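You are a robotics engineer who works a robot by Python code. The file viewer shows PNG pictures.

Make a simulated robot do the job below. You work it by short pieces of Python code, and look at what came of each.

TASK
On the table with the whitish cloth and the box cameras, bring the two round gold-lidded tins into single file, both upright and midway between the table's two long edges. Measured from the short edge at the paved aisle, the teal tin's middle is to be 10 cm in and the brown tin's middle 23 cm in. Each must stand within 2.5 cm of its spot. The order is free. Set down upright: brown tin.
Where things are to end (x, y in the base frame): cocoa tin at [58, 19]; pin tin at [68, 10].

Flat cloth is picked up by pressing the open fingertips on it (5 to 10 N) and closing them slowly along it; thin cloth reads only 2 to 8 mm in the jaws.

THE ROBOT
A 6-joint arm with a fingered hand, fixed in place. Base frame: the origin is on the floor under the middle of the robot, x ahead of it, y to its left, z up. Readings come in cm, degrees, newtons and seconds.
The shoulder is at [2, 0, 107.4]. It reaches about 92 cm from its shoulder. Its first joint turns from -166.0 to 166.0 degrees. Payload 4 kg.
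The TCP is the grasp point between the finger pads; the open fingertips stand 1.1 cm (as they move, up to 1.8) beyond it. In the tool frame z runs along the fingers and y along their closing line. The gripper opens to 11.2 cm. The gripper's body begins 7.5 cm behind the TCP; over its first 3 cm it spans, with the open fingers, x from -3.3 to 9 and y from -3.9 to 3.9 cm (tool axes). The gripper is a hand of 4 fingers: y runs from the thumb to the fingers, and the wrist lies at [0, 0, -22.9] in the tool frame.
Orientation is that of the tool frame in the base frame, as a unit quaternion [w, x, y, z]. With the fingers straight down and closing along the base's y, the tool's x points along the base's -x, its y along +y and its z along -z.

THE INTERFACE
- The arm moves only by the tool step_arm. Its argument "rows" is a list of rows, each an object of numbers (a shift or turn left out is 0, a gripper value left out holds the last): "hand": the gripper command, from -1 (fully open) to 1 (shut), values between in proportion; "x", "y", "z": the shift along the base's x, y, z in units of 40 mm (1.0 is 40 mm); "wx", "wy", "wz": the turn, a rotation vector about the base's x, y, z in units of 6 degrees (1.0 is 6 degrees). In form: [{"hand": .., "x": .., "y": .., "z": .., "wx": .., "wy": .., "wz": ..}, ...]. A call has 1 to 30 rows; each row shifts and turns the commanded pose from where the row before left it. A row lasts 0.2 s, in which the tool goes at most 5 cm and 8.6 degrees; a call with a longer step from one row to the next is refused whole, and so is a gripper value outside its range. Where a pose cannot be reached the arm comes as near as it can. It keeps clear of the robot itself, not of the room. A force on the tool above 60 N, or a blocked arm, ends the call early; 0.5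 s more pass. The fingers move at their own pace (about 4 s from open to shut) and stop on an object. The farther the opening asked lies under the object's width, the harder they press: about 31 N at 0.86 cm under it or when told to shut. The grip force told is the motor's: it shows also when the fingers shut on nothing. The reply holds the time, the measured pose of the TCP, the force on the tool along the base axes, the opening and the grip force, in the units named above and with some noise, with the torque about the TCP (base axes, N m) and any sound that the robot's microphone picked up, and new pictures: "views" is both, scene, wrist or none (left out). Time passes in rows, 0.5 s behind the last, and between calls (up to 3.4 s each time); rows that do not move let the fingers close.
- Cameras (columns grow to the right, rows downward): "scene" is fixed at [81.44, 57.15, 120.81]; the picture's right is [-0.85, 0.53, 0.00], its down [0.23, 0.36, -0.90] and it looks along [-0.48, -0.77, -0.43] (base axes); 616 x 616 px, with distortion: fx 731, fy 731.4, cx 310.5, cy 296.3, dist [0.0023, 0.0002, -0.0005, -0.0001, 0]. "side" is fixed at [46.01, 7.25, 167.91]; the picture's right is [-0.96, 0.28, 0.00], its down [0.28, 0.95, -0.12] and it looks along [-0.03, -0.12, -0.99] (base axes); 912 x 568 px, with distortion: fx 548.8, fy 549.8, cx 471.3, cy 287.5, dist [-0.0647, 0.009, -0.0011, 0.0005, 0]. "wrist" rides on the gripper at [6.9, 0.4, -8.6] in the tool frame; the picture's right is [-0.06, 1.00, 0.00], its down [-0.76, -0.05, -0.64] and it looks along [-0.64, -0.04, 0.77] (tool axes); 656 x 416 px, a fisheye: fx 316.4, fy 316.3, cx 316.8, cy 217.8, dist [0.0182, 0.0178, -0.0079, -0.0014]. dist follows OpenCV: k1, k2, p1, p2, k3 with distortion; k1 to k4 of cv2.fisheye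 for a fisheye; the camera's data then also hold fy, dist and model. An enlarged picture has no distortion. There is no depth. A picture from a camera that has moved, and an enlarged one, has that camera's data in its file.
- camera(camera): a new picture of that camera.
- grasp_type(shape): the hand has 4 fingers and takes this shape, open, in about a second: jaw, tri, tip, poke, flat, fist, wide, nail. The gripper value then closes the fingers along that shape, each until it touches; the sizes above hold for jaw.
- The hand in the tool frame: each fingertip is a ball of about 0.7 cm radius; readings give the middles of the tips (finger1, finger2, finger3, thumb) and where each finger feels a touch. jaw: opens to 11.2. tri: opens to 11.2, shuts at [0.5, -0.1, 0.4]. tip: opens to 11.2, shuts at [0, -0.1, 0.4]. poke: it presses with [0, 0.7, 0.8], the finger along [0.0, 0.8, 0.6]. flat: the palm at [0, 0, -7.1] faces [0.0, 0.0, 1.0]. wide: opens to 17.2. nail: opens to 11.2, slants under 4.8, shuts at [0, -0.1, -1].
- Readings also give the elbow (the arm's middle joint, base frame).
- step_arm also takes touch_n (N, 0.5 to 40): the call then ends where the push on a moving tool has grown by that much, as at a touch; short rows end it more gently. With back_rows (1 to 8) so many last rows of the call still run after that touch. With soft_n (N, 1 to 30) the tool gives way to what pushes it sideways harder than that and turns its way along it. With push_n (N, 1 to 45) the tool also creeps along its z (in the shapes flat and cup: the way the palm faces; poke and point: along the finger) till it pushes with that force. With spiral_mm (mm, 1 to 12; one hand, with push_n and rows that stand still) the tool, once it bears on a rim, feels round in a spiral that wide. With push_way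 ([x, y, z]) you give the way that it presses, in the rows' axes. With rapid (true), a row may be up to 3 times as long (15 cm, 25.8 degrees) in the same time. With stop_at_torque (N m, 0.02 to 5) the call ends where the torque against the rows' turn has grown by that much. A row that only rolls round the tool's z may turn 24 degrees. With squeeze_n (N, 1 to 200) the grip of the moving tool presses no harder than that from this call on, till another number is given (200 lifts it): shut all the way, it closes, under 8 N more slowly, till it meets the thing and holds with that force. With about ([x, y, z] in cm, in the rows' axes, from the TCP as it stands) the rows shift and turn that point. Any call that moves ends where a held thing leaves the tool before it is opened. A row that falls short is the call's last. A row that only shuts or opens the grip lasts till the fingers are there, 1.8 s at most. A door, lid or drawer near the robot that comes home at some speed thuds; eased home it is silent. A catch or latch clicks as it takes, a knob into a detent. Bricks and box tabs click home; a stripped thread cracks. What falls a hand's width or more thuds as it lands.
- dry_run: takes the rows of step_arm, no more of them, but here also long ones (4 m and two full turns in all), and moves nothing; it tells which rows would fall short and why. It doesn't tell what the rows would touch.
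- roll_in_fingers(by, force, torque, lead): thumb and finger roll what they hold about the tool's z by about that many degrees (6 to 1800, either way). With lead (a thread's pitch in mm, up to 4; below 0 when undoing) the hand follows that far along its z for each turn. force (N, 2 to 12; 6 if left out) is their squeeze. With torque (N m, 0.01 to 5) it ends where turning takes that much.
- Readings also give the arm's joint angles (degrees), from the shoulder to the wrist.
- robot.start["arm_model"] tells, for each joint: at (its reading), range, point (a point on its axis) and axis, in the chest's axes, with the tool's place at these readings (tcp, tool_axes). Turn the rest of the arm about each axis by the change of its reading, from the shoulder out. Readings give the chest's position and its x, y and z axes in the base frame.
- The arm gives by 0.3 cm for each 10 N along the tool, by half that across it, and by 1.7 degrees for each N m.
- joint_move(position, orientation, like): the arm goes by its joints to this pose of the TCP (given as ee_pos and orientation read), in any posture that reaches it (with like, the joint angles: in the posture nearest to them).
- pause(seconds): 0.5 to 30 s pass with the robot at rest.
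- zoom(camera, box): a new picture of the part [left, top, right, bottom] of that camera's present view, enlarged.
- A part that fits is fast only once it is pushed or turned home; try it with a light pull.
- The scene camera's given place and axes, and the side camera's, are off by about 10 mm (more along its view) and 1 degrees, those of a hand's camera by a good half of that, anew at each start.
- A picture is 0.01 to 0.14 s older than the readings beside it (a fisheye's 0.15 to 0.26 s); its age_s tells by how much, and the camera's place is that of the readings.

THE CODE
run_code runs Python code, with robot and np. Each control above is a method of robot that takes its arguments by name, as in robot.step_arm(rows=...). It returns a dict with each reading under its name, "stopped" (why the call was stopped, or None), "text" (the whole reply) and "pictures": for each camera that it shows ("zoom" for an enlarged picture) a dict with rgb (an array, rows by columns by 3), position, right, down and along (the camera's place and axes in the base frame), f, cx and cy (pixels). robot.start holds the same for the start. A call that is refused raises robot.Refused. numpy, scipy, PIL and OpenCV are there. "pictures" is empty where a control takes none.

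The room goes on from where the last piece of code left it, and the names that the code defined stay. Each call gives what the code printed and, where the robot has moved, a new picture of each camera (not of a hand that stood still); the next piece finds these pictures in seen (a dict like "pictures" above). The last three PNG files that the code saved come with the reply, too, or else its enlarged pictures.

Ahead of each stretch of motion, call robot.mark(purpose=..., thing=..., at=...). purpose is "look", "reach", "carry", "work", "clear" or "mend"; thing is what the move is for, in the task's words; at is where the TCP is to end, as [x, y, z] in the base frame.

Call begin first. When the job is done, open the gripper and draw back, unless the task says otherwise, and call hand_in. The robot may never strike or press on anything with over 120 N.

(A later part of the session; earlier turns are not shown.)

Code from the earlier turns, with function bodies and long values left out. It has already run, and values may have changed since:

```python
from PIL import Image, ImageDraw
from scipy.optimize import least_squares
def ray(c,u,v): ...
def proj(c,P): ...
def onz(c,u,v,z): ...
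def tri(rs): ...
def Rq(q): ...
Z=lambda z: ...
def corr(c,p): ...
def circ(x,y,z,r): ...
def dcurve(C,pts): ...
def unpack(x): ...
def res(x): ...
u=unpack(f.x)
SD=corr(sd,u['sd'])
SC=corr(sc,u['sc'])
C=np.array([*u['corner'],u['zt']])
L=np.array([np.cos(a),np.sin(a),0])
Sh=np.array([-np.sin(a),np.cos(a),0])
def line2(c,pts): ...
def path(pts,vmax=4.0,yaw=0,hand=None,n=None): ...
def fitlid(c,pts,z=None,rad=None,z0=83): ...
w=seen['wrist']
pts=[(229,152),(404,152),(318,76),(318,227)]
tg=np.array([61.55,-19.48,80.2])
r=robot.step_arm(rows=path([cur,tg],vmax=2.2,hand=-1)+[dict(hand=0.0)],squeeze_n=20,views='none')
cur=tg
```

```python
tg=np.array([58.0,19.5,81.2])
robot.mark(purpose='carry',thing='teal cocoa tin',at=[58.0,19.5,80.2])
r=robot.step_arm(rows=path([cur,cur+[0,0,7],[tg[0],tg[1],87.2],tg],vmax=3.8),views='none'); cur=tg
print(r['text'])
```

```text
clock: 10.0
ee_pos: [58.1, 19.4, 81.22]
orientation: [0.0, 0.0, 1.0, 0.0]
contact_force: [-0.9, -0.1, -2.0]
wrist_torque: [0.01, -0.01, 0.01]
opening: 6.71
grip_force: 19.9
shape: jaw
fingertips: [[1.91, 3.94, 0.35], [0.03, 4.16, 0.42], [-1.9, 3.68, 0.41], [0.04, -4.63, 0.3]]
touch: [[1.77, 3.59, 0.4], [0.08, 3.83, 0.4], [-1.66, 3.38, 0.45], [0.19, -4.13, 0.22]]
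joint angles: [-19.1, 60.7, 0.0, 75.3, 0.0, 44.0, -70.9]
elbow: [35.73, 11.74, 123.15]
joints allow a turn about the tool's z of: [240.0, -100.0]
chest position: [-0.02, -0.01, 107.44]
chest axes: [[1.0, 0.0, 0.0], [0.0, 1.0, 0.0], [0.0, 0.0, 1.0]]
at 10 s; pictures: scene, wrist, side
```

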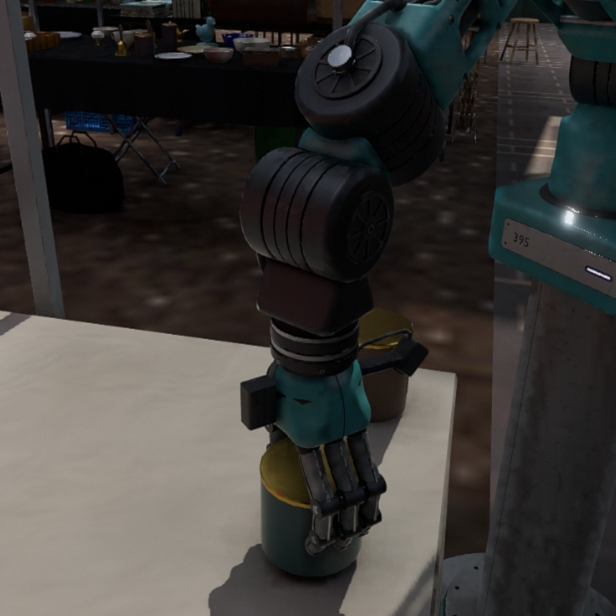

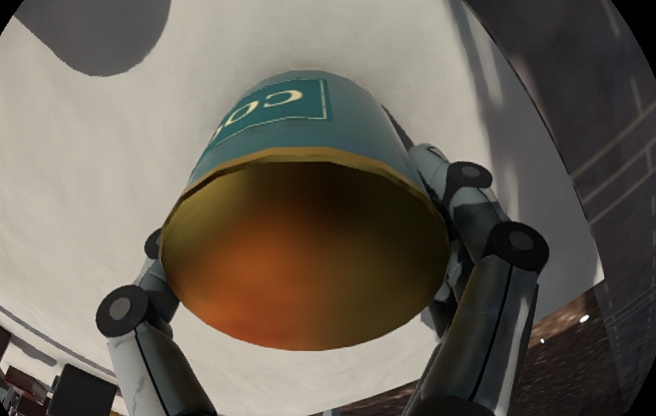

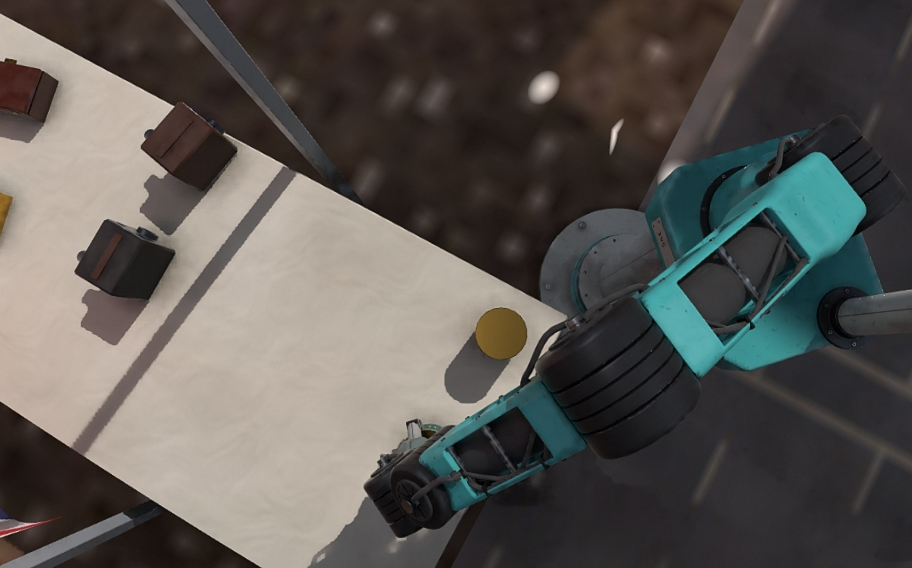

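```python
r=robot.step_arm(rows=[dict(z=-0.08),dict(z=-0.08),dict(z=-0.05),dict(z=-0.04),dict(z=-0.03)],touch_n=4,views='none')
print(r['text'])
```

```text
clock: 11.3
ee_pos: [58.06, 19.54, 80.3]
orientation: [0.001, 0.0, 1.0, 0.001]
contact_force: [-0.2, -0.7, 1.3]
wrist_torque: [0.08, 0.02, 0.0]
opening: 6.7
grip_force: 19.8
shape: jaw
fingertips: [[1.91, 3.94, 0.35], [0.03, 4.16, 0.42], [-1.9, 3.68, 0.41], [0.04, -4.63, 0.3]]
touch: [[1.8, 3.52, 0.42], [0.04, 3.79, 0.43], [-1.67, 3.28, 0.33], [0.14, -4.15, 0.19]]
joint angles: [-19.2, 61.8, 0.0, 75.0, -0.1, 43.1, -70.8]
elbow: [36.21, 11.73, 122.58]
joints allow a turn about the tool's z of: [240.0, -100.0]
chest position: [-0.02, -0.01, 107.44]
chest axes: [[1.0, 0.0, 0.0], [0.0, 1.0, 0.0], [0.0, 0.0, 1.0]]
at 11 s; pictures: scene, wrist, side
```

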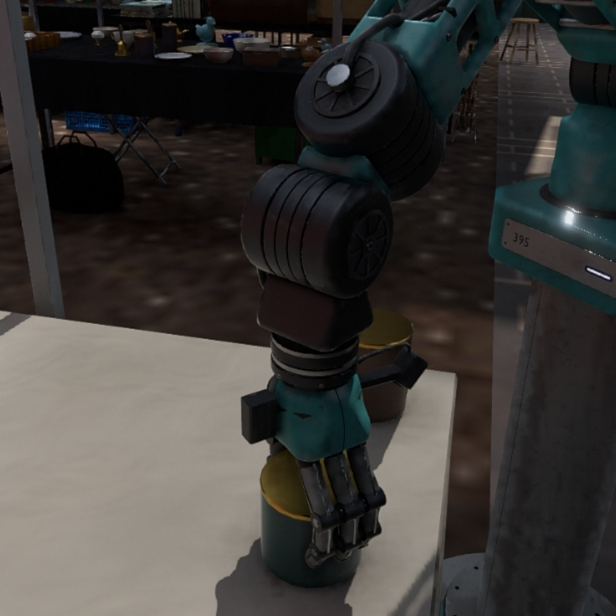

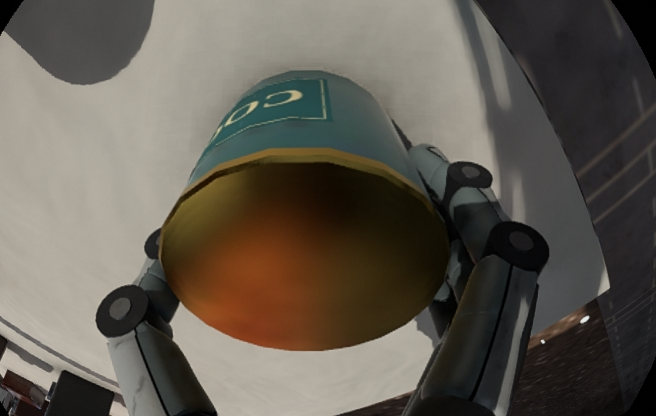

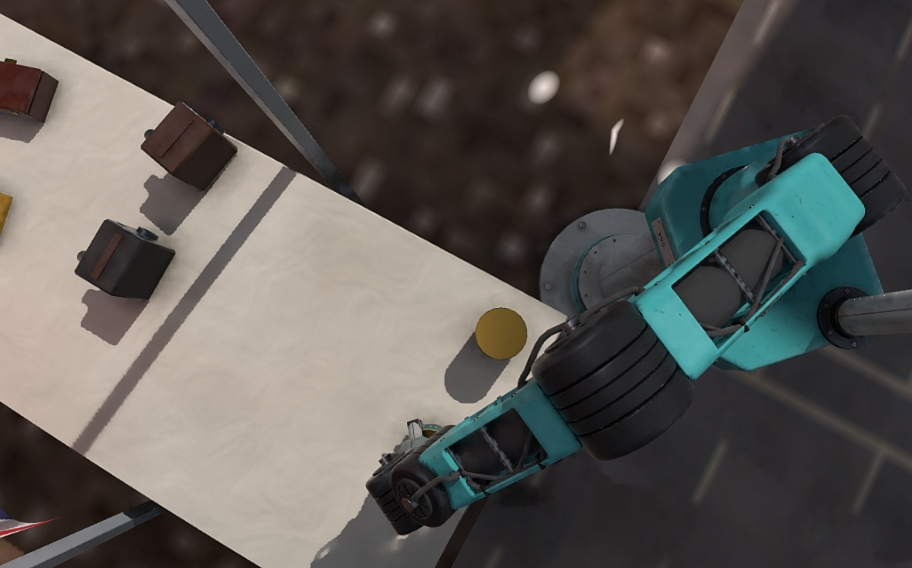

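```python
cur=np.array([58.0,19.5,80.1])
robot.mark(purpose='clear',thing='teal cocoa tin',at=[58.0,19.5,85.5])
r=robot.step_arm(rows=[dict(hand=-1)]+path([cur,[58,19.5,85.5]],vmax=3,hand=-1),views='none'); cur=np.array([58,19.5,85.5])
print(r['ee_pos'],r['opening'],r['stopped'],r['contact_force'])
if not r['stopped'] and r['opening']>10.8:
    tg=np.array([41.7,5.05,88.8])
    robot.mark(purpose='reach',thing='brown pin tin',at=[41.7,5.05,82.0])
    r=robot.step_arm(rows=path([cur,[55,17,91],[42.5,5.7,92.5],tg],yaw=-20,hand=-1),views='none'); cur=tg
    print(r['text'])
```

```text
[58.02, 19.26, 85.4] 11.18 None [0.0, 0.1, -0.9]
clock: 16.5
ee_pos: [41.79, 4.87, 88.77]
orientation: [0.002, 0.172, 0.985, 0.0]
contact_force: [0.8, 1.2, -0.8]
wrist_torque: [-0.01, 0.02, -0.01]
opening: 11.18
grip_force: 0.1
shape: jaw
fingertips: [[1.88, 6.26, 0.42], [0.0, 6.31, 0.46], [-1.88, 6.28, 0.43], [0.06, -6.47, 0.34]]
joint angles: [-7.1, 33.4, 0.0, 123.0, 0.0, 23.4, -63.0]
elbow: [26.1, 3.11, 137.94]
joints allow a turn about the tool's z of: [230.0, -110.0]
chest position: [-0.02, -0.01, 107.44]
chest axes: [[1.0, 0.0, 0.0], [0.0, 1.0, 0.0], [0.0, 0.0, 1.0]]
at 16 s; pictures: scene, wrist, side
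```

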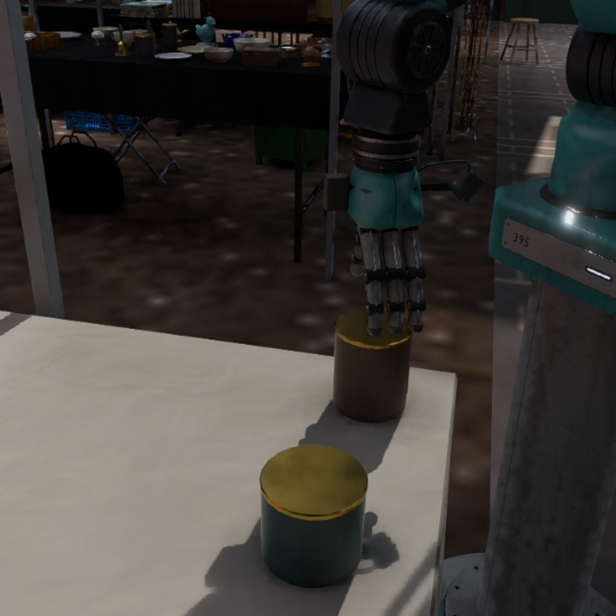

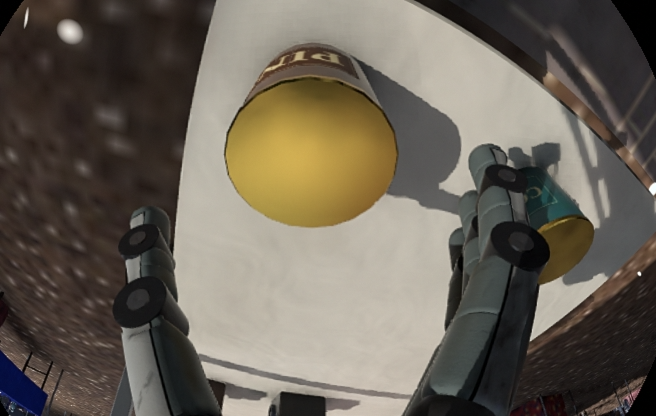

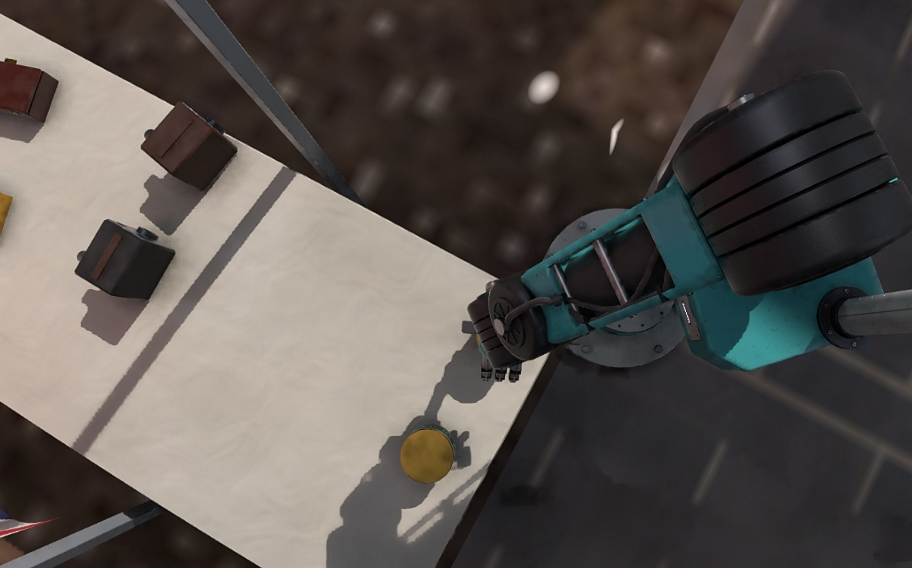

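```python
w=seen['wrist']; pts=[(224,152),(398,152),(313,76),(312,227)]
print(fitlid(w,pts,z=84.68),fitlid(w,pts,rad=3.97))
for p in (onz(SD,427,456.5,82.9),onz(SC,314,481,82.9)): print(p,(p-C)@L,(p-C)@Sh)
```

```text
(array([41.91,  4.54,  4.01]), np.float64(0.02)) (array([41.85,  4.57, 84.81]), np.float64(0.02))
[57.74604096 19.70422514 82.9       ] 9.839687116233364 30.06097284091292
[58.08945468 20.28801604 82.9       ] 9.671803819930787 30.71714354801242
at 16 s; pictures: none, as the robot has not moved
```

```python
tg=np.array([41.75,4.85,82.0])
robot.mark(purpose='reach',thing='brown pin tin',at=tg.tolist())
r=robot.step_arm(rows=path([cur,tg],vmax=2.2,hand=-1)+[dict(hand=0.0)],squeeze_n=20,views='none'); cur=tg
print(r['text'])
```

```text
clock: 19.7
ee_pos: [41.76, 4.75, 81.96]
orientation: [0.001, 0.172, 0.985, 0.0]
contact_force: [1.0, -0.6, 0.9]
wrist_torque: [0.07, -0.03, -0.02]
opening: 6.48
grip_force: 20.3
shape: jaw
fingertips: [[1.9, 3.55, 0.31], [0.02, 4.08, 0.46], [-1.91, 3.62, 0.36], [0.0, -4.34, 0.25]]
touch: [[1.81, 3.25, 0.42], [0.14, 3.72, 0.44], [-1.7, 3.34, 0.35], [0.02, -3.88, 0.19]]
joint angles: [-6.8, 43.2, 0.0, 123.5, 0.0, 13.2, -63.3]
elbow: [30.87, 3.63, 133.09]
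joints allow a turn about the tool's z of: [230.0, -100.0]
chest position: [-0.02, -0.01, 107.44]
chest axes: [[1.0, 0.0, 0.0], [0.0, 1.0, 0.0], [0.0, 0.0, 1.0]]
at 20 s; pictures: scene, wrist, side
```

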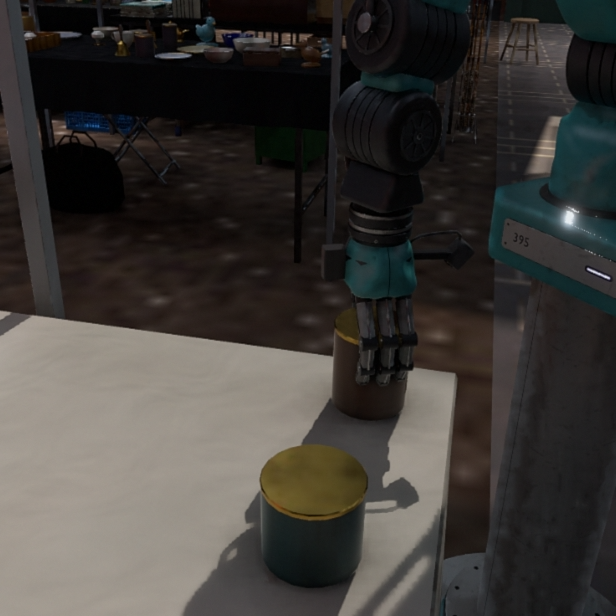

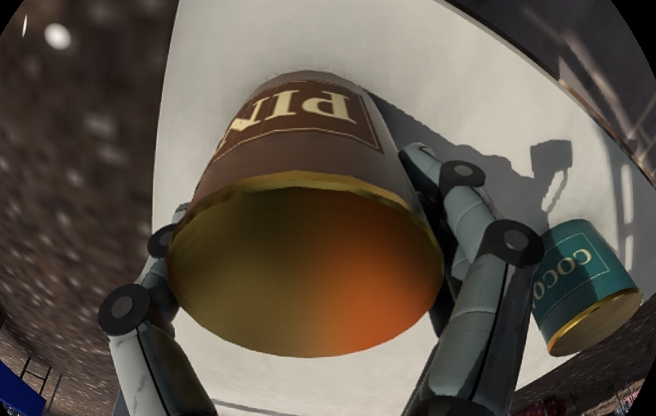

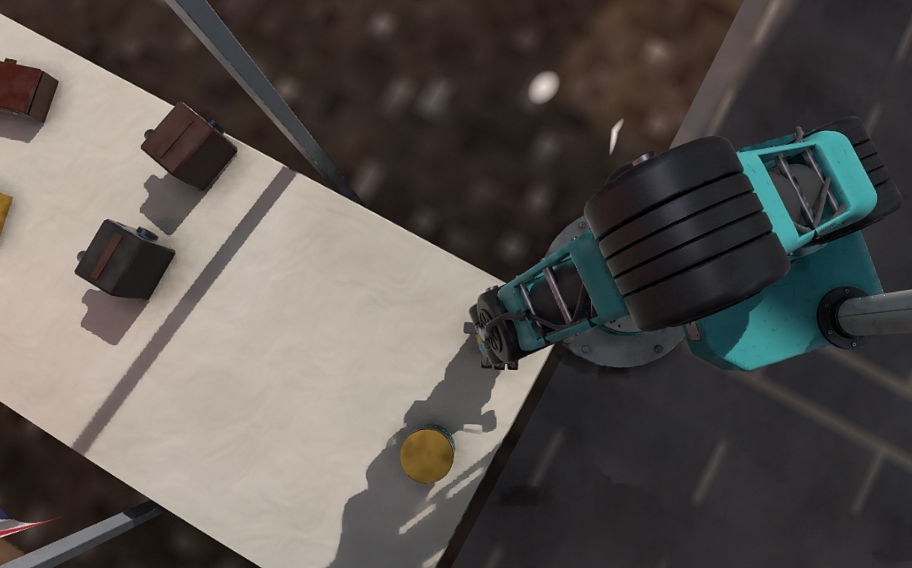

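```python
za=robot.zoom(camera='scene',box=[300,290,450,440])
tg=np.array([67.6,10.35,83.1])
rows=path([cur,cur+[0,0,6.5],[60,5.5,88.5],[67.6,10.2,87],tg],vmax=3.4)
W=cur+np.cumsum([[q['x']*4,q['y']*4,q['z']*4] for q in rows],0)
print(np.c_[W,np.linalg.norm(W[:,:2]-[58,19.6],axis=1)-8.1].round(1))
w=seen['wrist']; pts=[(167,262),(443,255),(305,174),(308,357)]
print(fitlid(w,pts,rad=3.97,z0=85))
```

```text
[[41.8  4.9 82.4 13.8]
 [41.9  4.9 83.6 13.7]
 [42.6  4.9 85.3 13.2]
 [44.2  4.9 87.  12. ]
 [46.8  5.  88.1 10.3]
 [49.8  5.1 88.5  8.5]
 [53.1  5.3 88.5  7. ]
 [56.4  5.6 88.4  6. ]
 [59.6  6.2 88.3  5.4]
 [62.5  7.2 88.   5.1]
 [64.9  8.5 87.4  4.9]
 [66.6  9.6 86.2  5.1]
 [67.4 10.2 84.7  5.2]
 [67.6 10.3 83.5  5.2]
 [67.6 10.4 83.1  5.2]]
(array([41.83,  4.3 , 85.21]), np.float64(0.06))
at 20 s; pictures: 026_zoom.png
```

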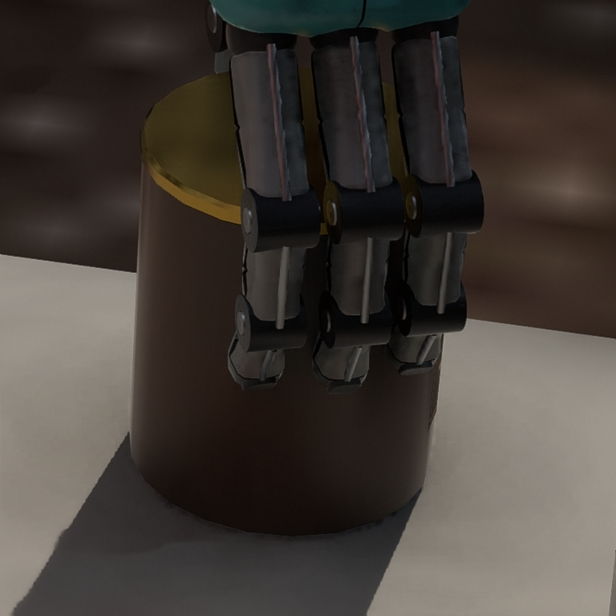

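```python
robot.mark(purpose='carry',thing='brown pin tin',at=[67.6,10.35,82.0])
r=robot.step_arm(rows=rows,views='none'); cur=tg
print(r['text'])
if not r['stopped'] and r['opening']>6.2:
    r=robot.step_arm(rows=[dict(z=-0.09),dict(z=-0.08),dict(z=-0.06),dict(z=-0.04),dict(z=-0.035)],touch_n=4,views='none')
    print(r['text'])
```

```text
clock: 23.1
ee_pos: [67.73, 10.36, 82.94]
orientation: [0.001, 0.172, 0.985, 0.0]
contact_force: [0.6, -0.7, -2.1]
wrist_torque: [0.02, 0.01, 0.02]
opening: 6.37
grip_force: 19.9
shape: jaw
fingertips: [[1.9, 3.55, 0.31], [0.02, 4.08, 0.46], [-1.91, 3.62, 0.36], [0.0, -4.34, 0.25]]
touch: [[1.8, 3.18, 0.47], [0.13, 3.57, 0.48], [-1.68, 3.29, 0.38], [-0.08, -3.84, 0.22]]
joint angles: [-9.0, 71.2, 0.0, 46.1, 0.1, 62.5, -61.2]
elbow: [39.34, 5.84, 116.35]
joints allow a turn about the tool's z of: [230.0, -110.0]
chest position: [-0.02, -0.01, 107.44]
chest axes: [[1.0, 0.0, 0.0], [0.0, 1.0, 0.0], [0.0, 0.0, 1.0]]
clock: 24.5
ee_pos: [67.66, 10.27, 81.83]
orientation: [0.002, 0.172, 0.985, 0.0]
contact_force: [-1.4, -0.4, 0.7]
wrist_torque: [0.04, -0.01, 0.03]
opening: 6.36
grip_force: 19.5
shape: jaw
fingertips: [[1.9, 3.55, 0.31], [0.02, 4.08, 0.46], [-1.91, 3.62, 0.36], [0.0, -4.34, 0.25]]
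touch: [[1.74, 3.16, 0.37], [0.19, 3.59, 0.47], [-1.68, 3.25, 0.37], [-0.1, -3.91, 0.19]]
joint angles: [-8.9, 72.0, 0.0, 46.6, 0.0, 61.2, -61.2]
elbow: [39.62, 5.6, 115.72]
joints allow a turn about the tool's z of: [230.0, -110.0]
chest position: [-0.02, -0.01, 107.44]
chest axes: [[1.0, 0.0, 0.0], [0.0, 1.0, 0.0], [0.0, 0.0, 1.0]]
at 24 s; pictures: scene, wrist, side
```

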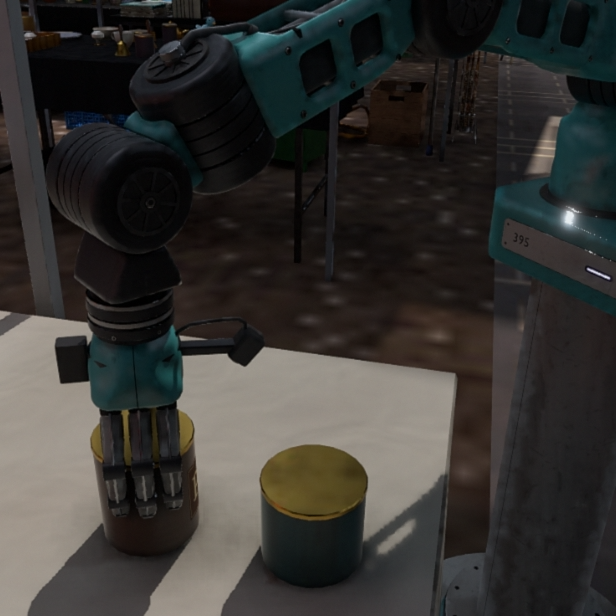

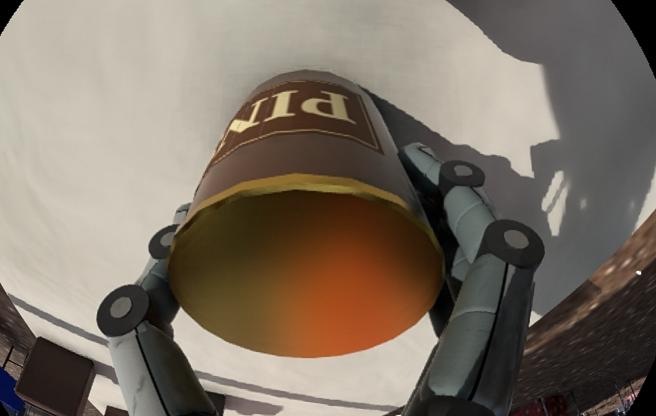

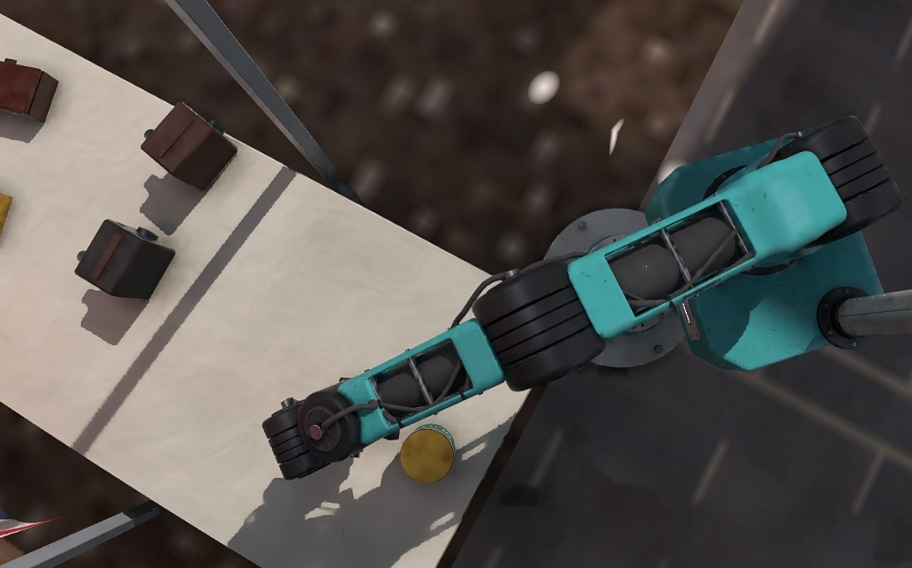

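```python
cur=np.array([67.6,10.35,81.88]); tg=np.array([56,0,100.])
robot.mark(purpose='clear',thing='brown pin tin',at=tg.tolist())
r=robot.step_arm(rows=[dict(hand=-1)]+path([cur,cur+[0,0,4],cur+[0,0,11],tg],hand=-1),views='none')
print(r['text'])
zb=robot.zoom(camera='side',box=[260,360,540,568]); zc=robot.zoom(camera='scene',box=[60,300,470,616])
Image.fromarray(Z(zb)['rgb']).save('a.png'); Image.fromarray(Z(zc)['rgb']).save('b.png')
```

```text
clock: 28.8
ee_pos: [56.02, -0.03, 100.04]
orientation: [0.002, 0.172, 0.985, 0.0]
contact_force: [-0.2, 1.2, 0.4]
wrist_torque: [0.02, -0.01, -0.03]
opening: 11.2
grip_force: 0.0
shape: jaw
fingertips: [[1.97, 6.25, 0.53], [-0.07, 6.35, 0.48], [-1.9, 6.2, 0.47], [0.01, -6.47, 0.24]]
joint angles: [0.0, 37.4, 0.0, 85.3, 0.0, 57.1, -70.2]
elbow: [28.42, -0.13, 136.0]
joints allow a turn about the tool's z of: [240.0, -100.0]
chest position: [-0.02, -0.01, 107.44]
chest axes: [[1.0, 0.0, 0.0], [0.0, 1.0, 0.0], [0.0, 0.0, 1.0]]
at 29 s; pictures: scene, wrist, side, a.png, b.png
```

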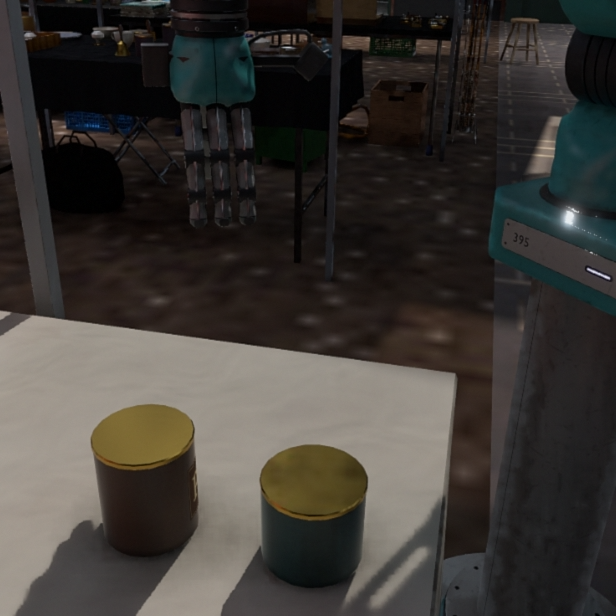

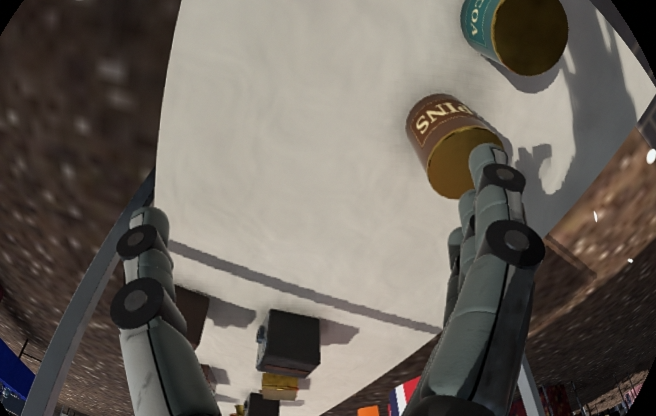

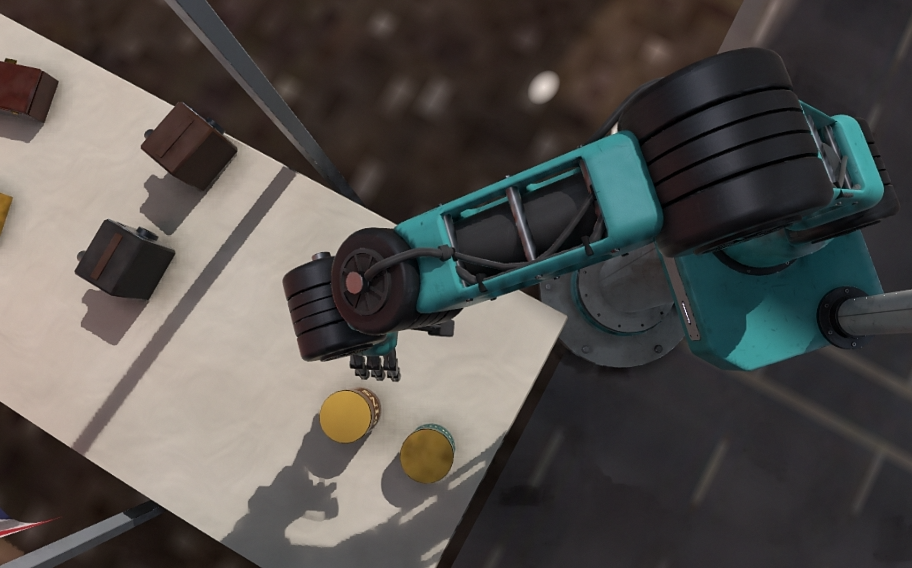

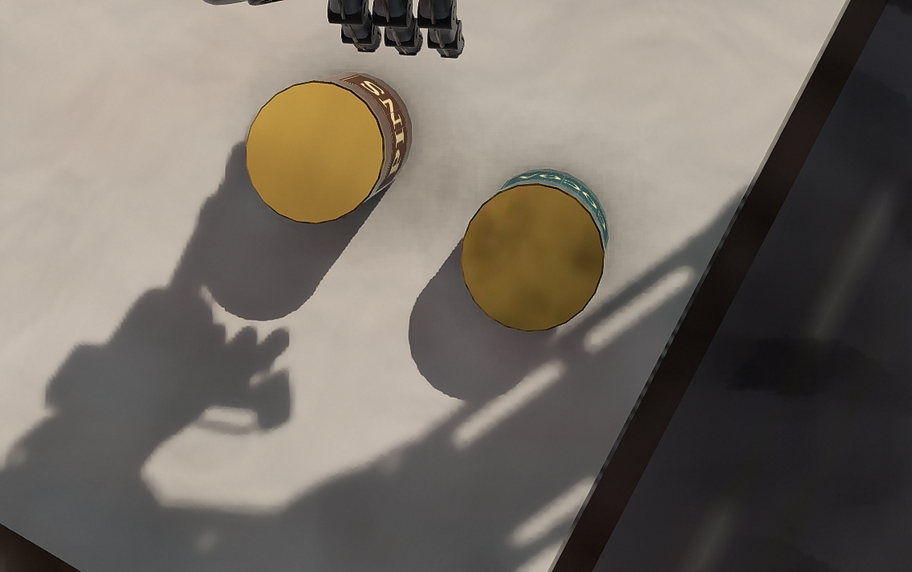

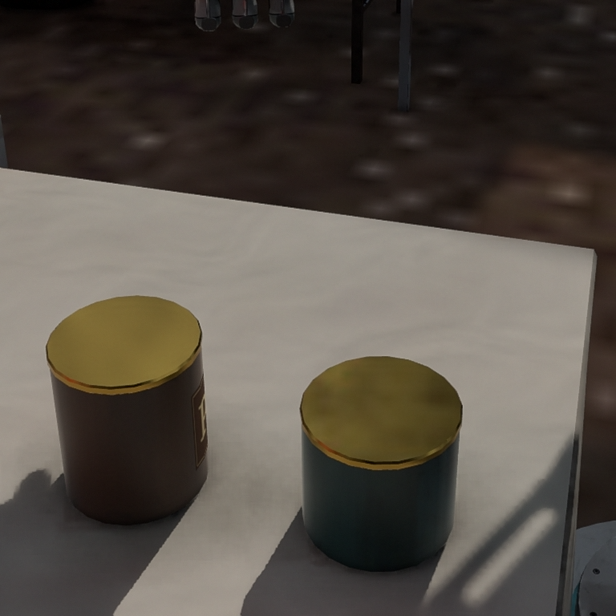

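```python
D=corr(Z(zb),u['sd'])
for n,p in (('teal',onz(D,533,257,82.85)),('teal scene',onz(SC,314,479,82.9)),('brown',onz(D,315.5,152,84.7)),('brown scene',onz(SC,143,434,84.75))):
    print(n,p.round(1),'in',round((p-C)@L,1),'across',round((p-C)@Sh,1),'of 60.6')
```

```text
teal [57.7 19.7 82.8] in 9.9 across 30.0 of 60.6
teal scene [58.  20.1 82.9] in 9.7 across 30.5 of 60.6
brown [67.7 10.4 84.7] in 23.4 across 30.4 of 60.6
brown scene [67.8 10.9 84.8] in 23.1 across 30.9 of 60.6
at 29 s; pictures: none, as the robot has not moved
```

Request:
hand_in()

```text
Handed in.
```

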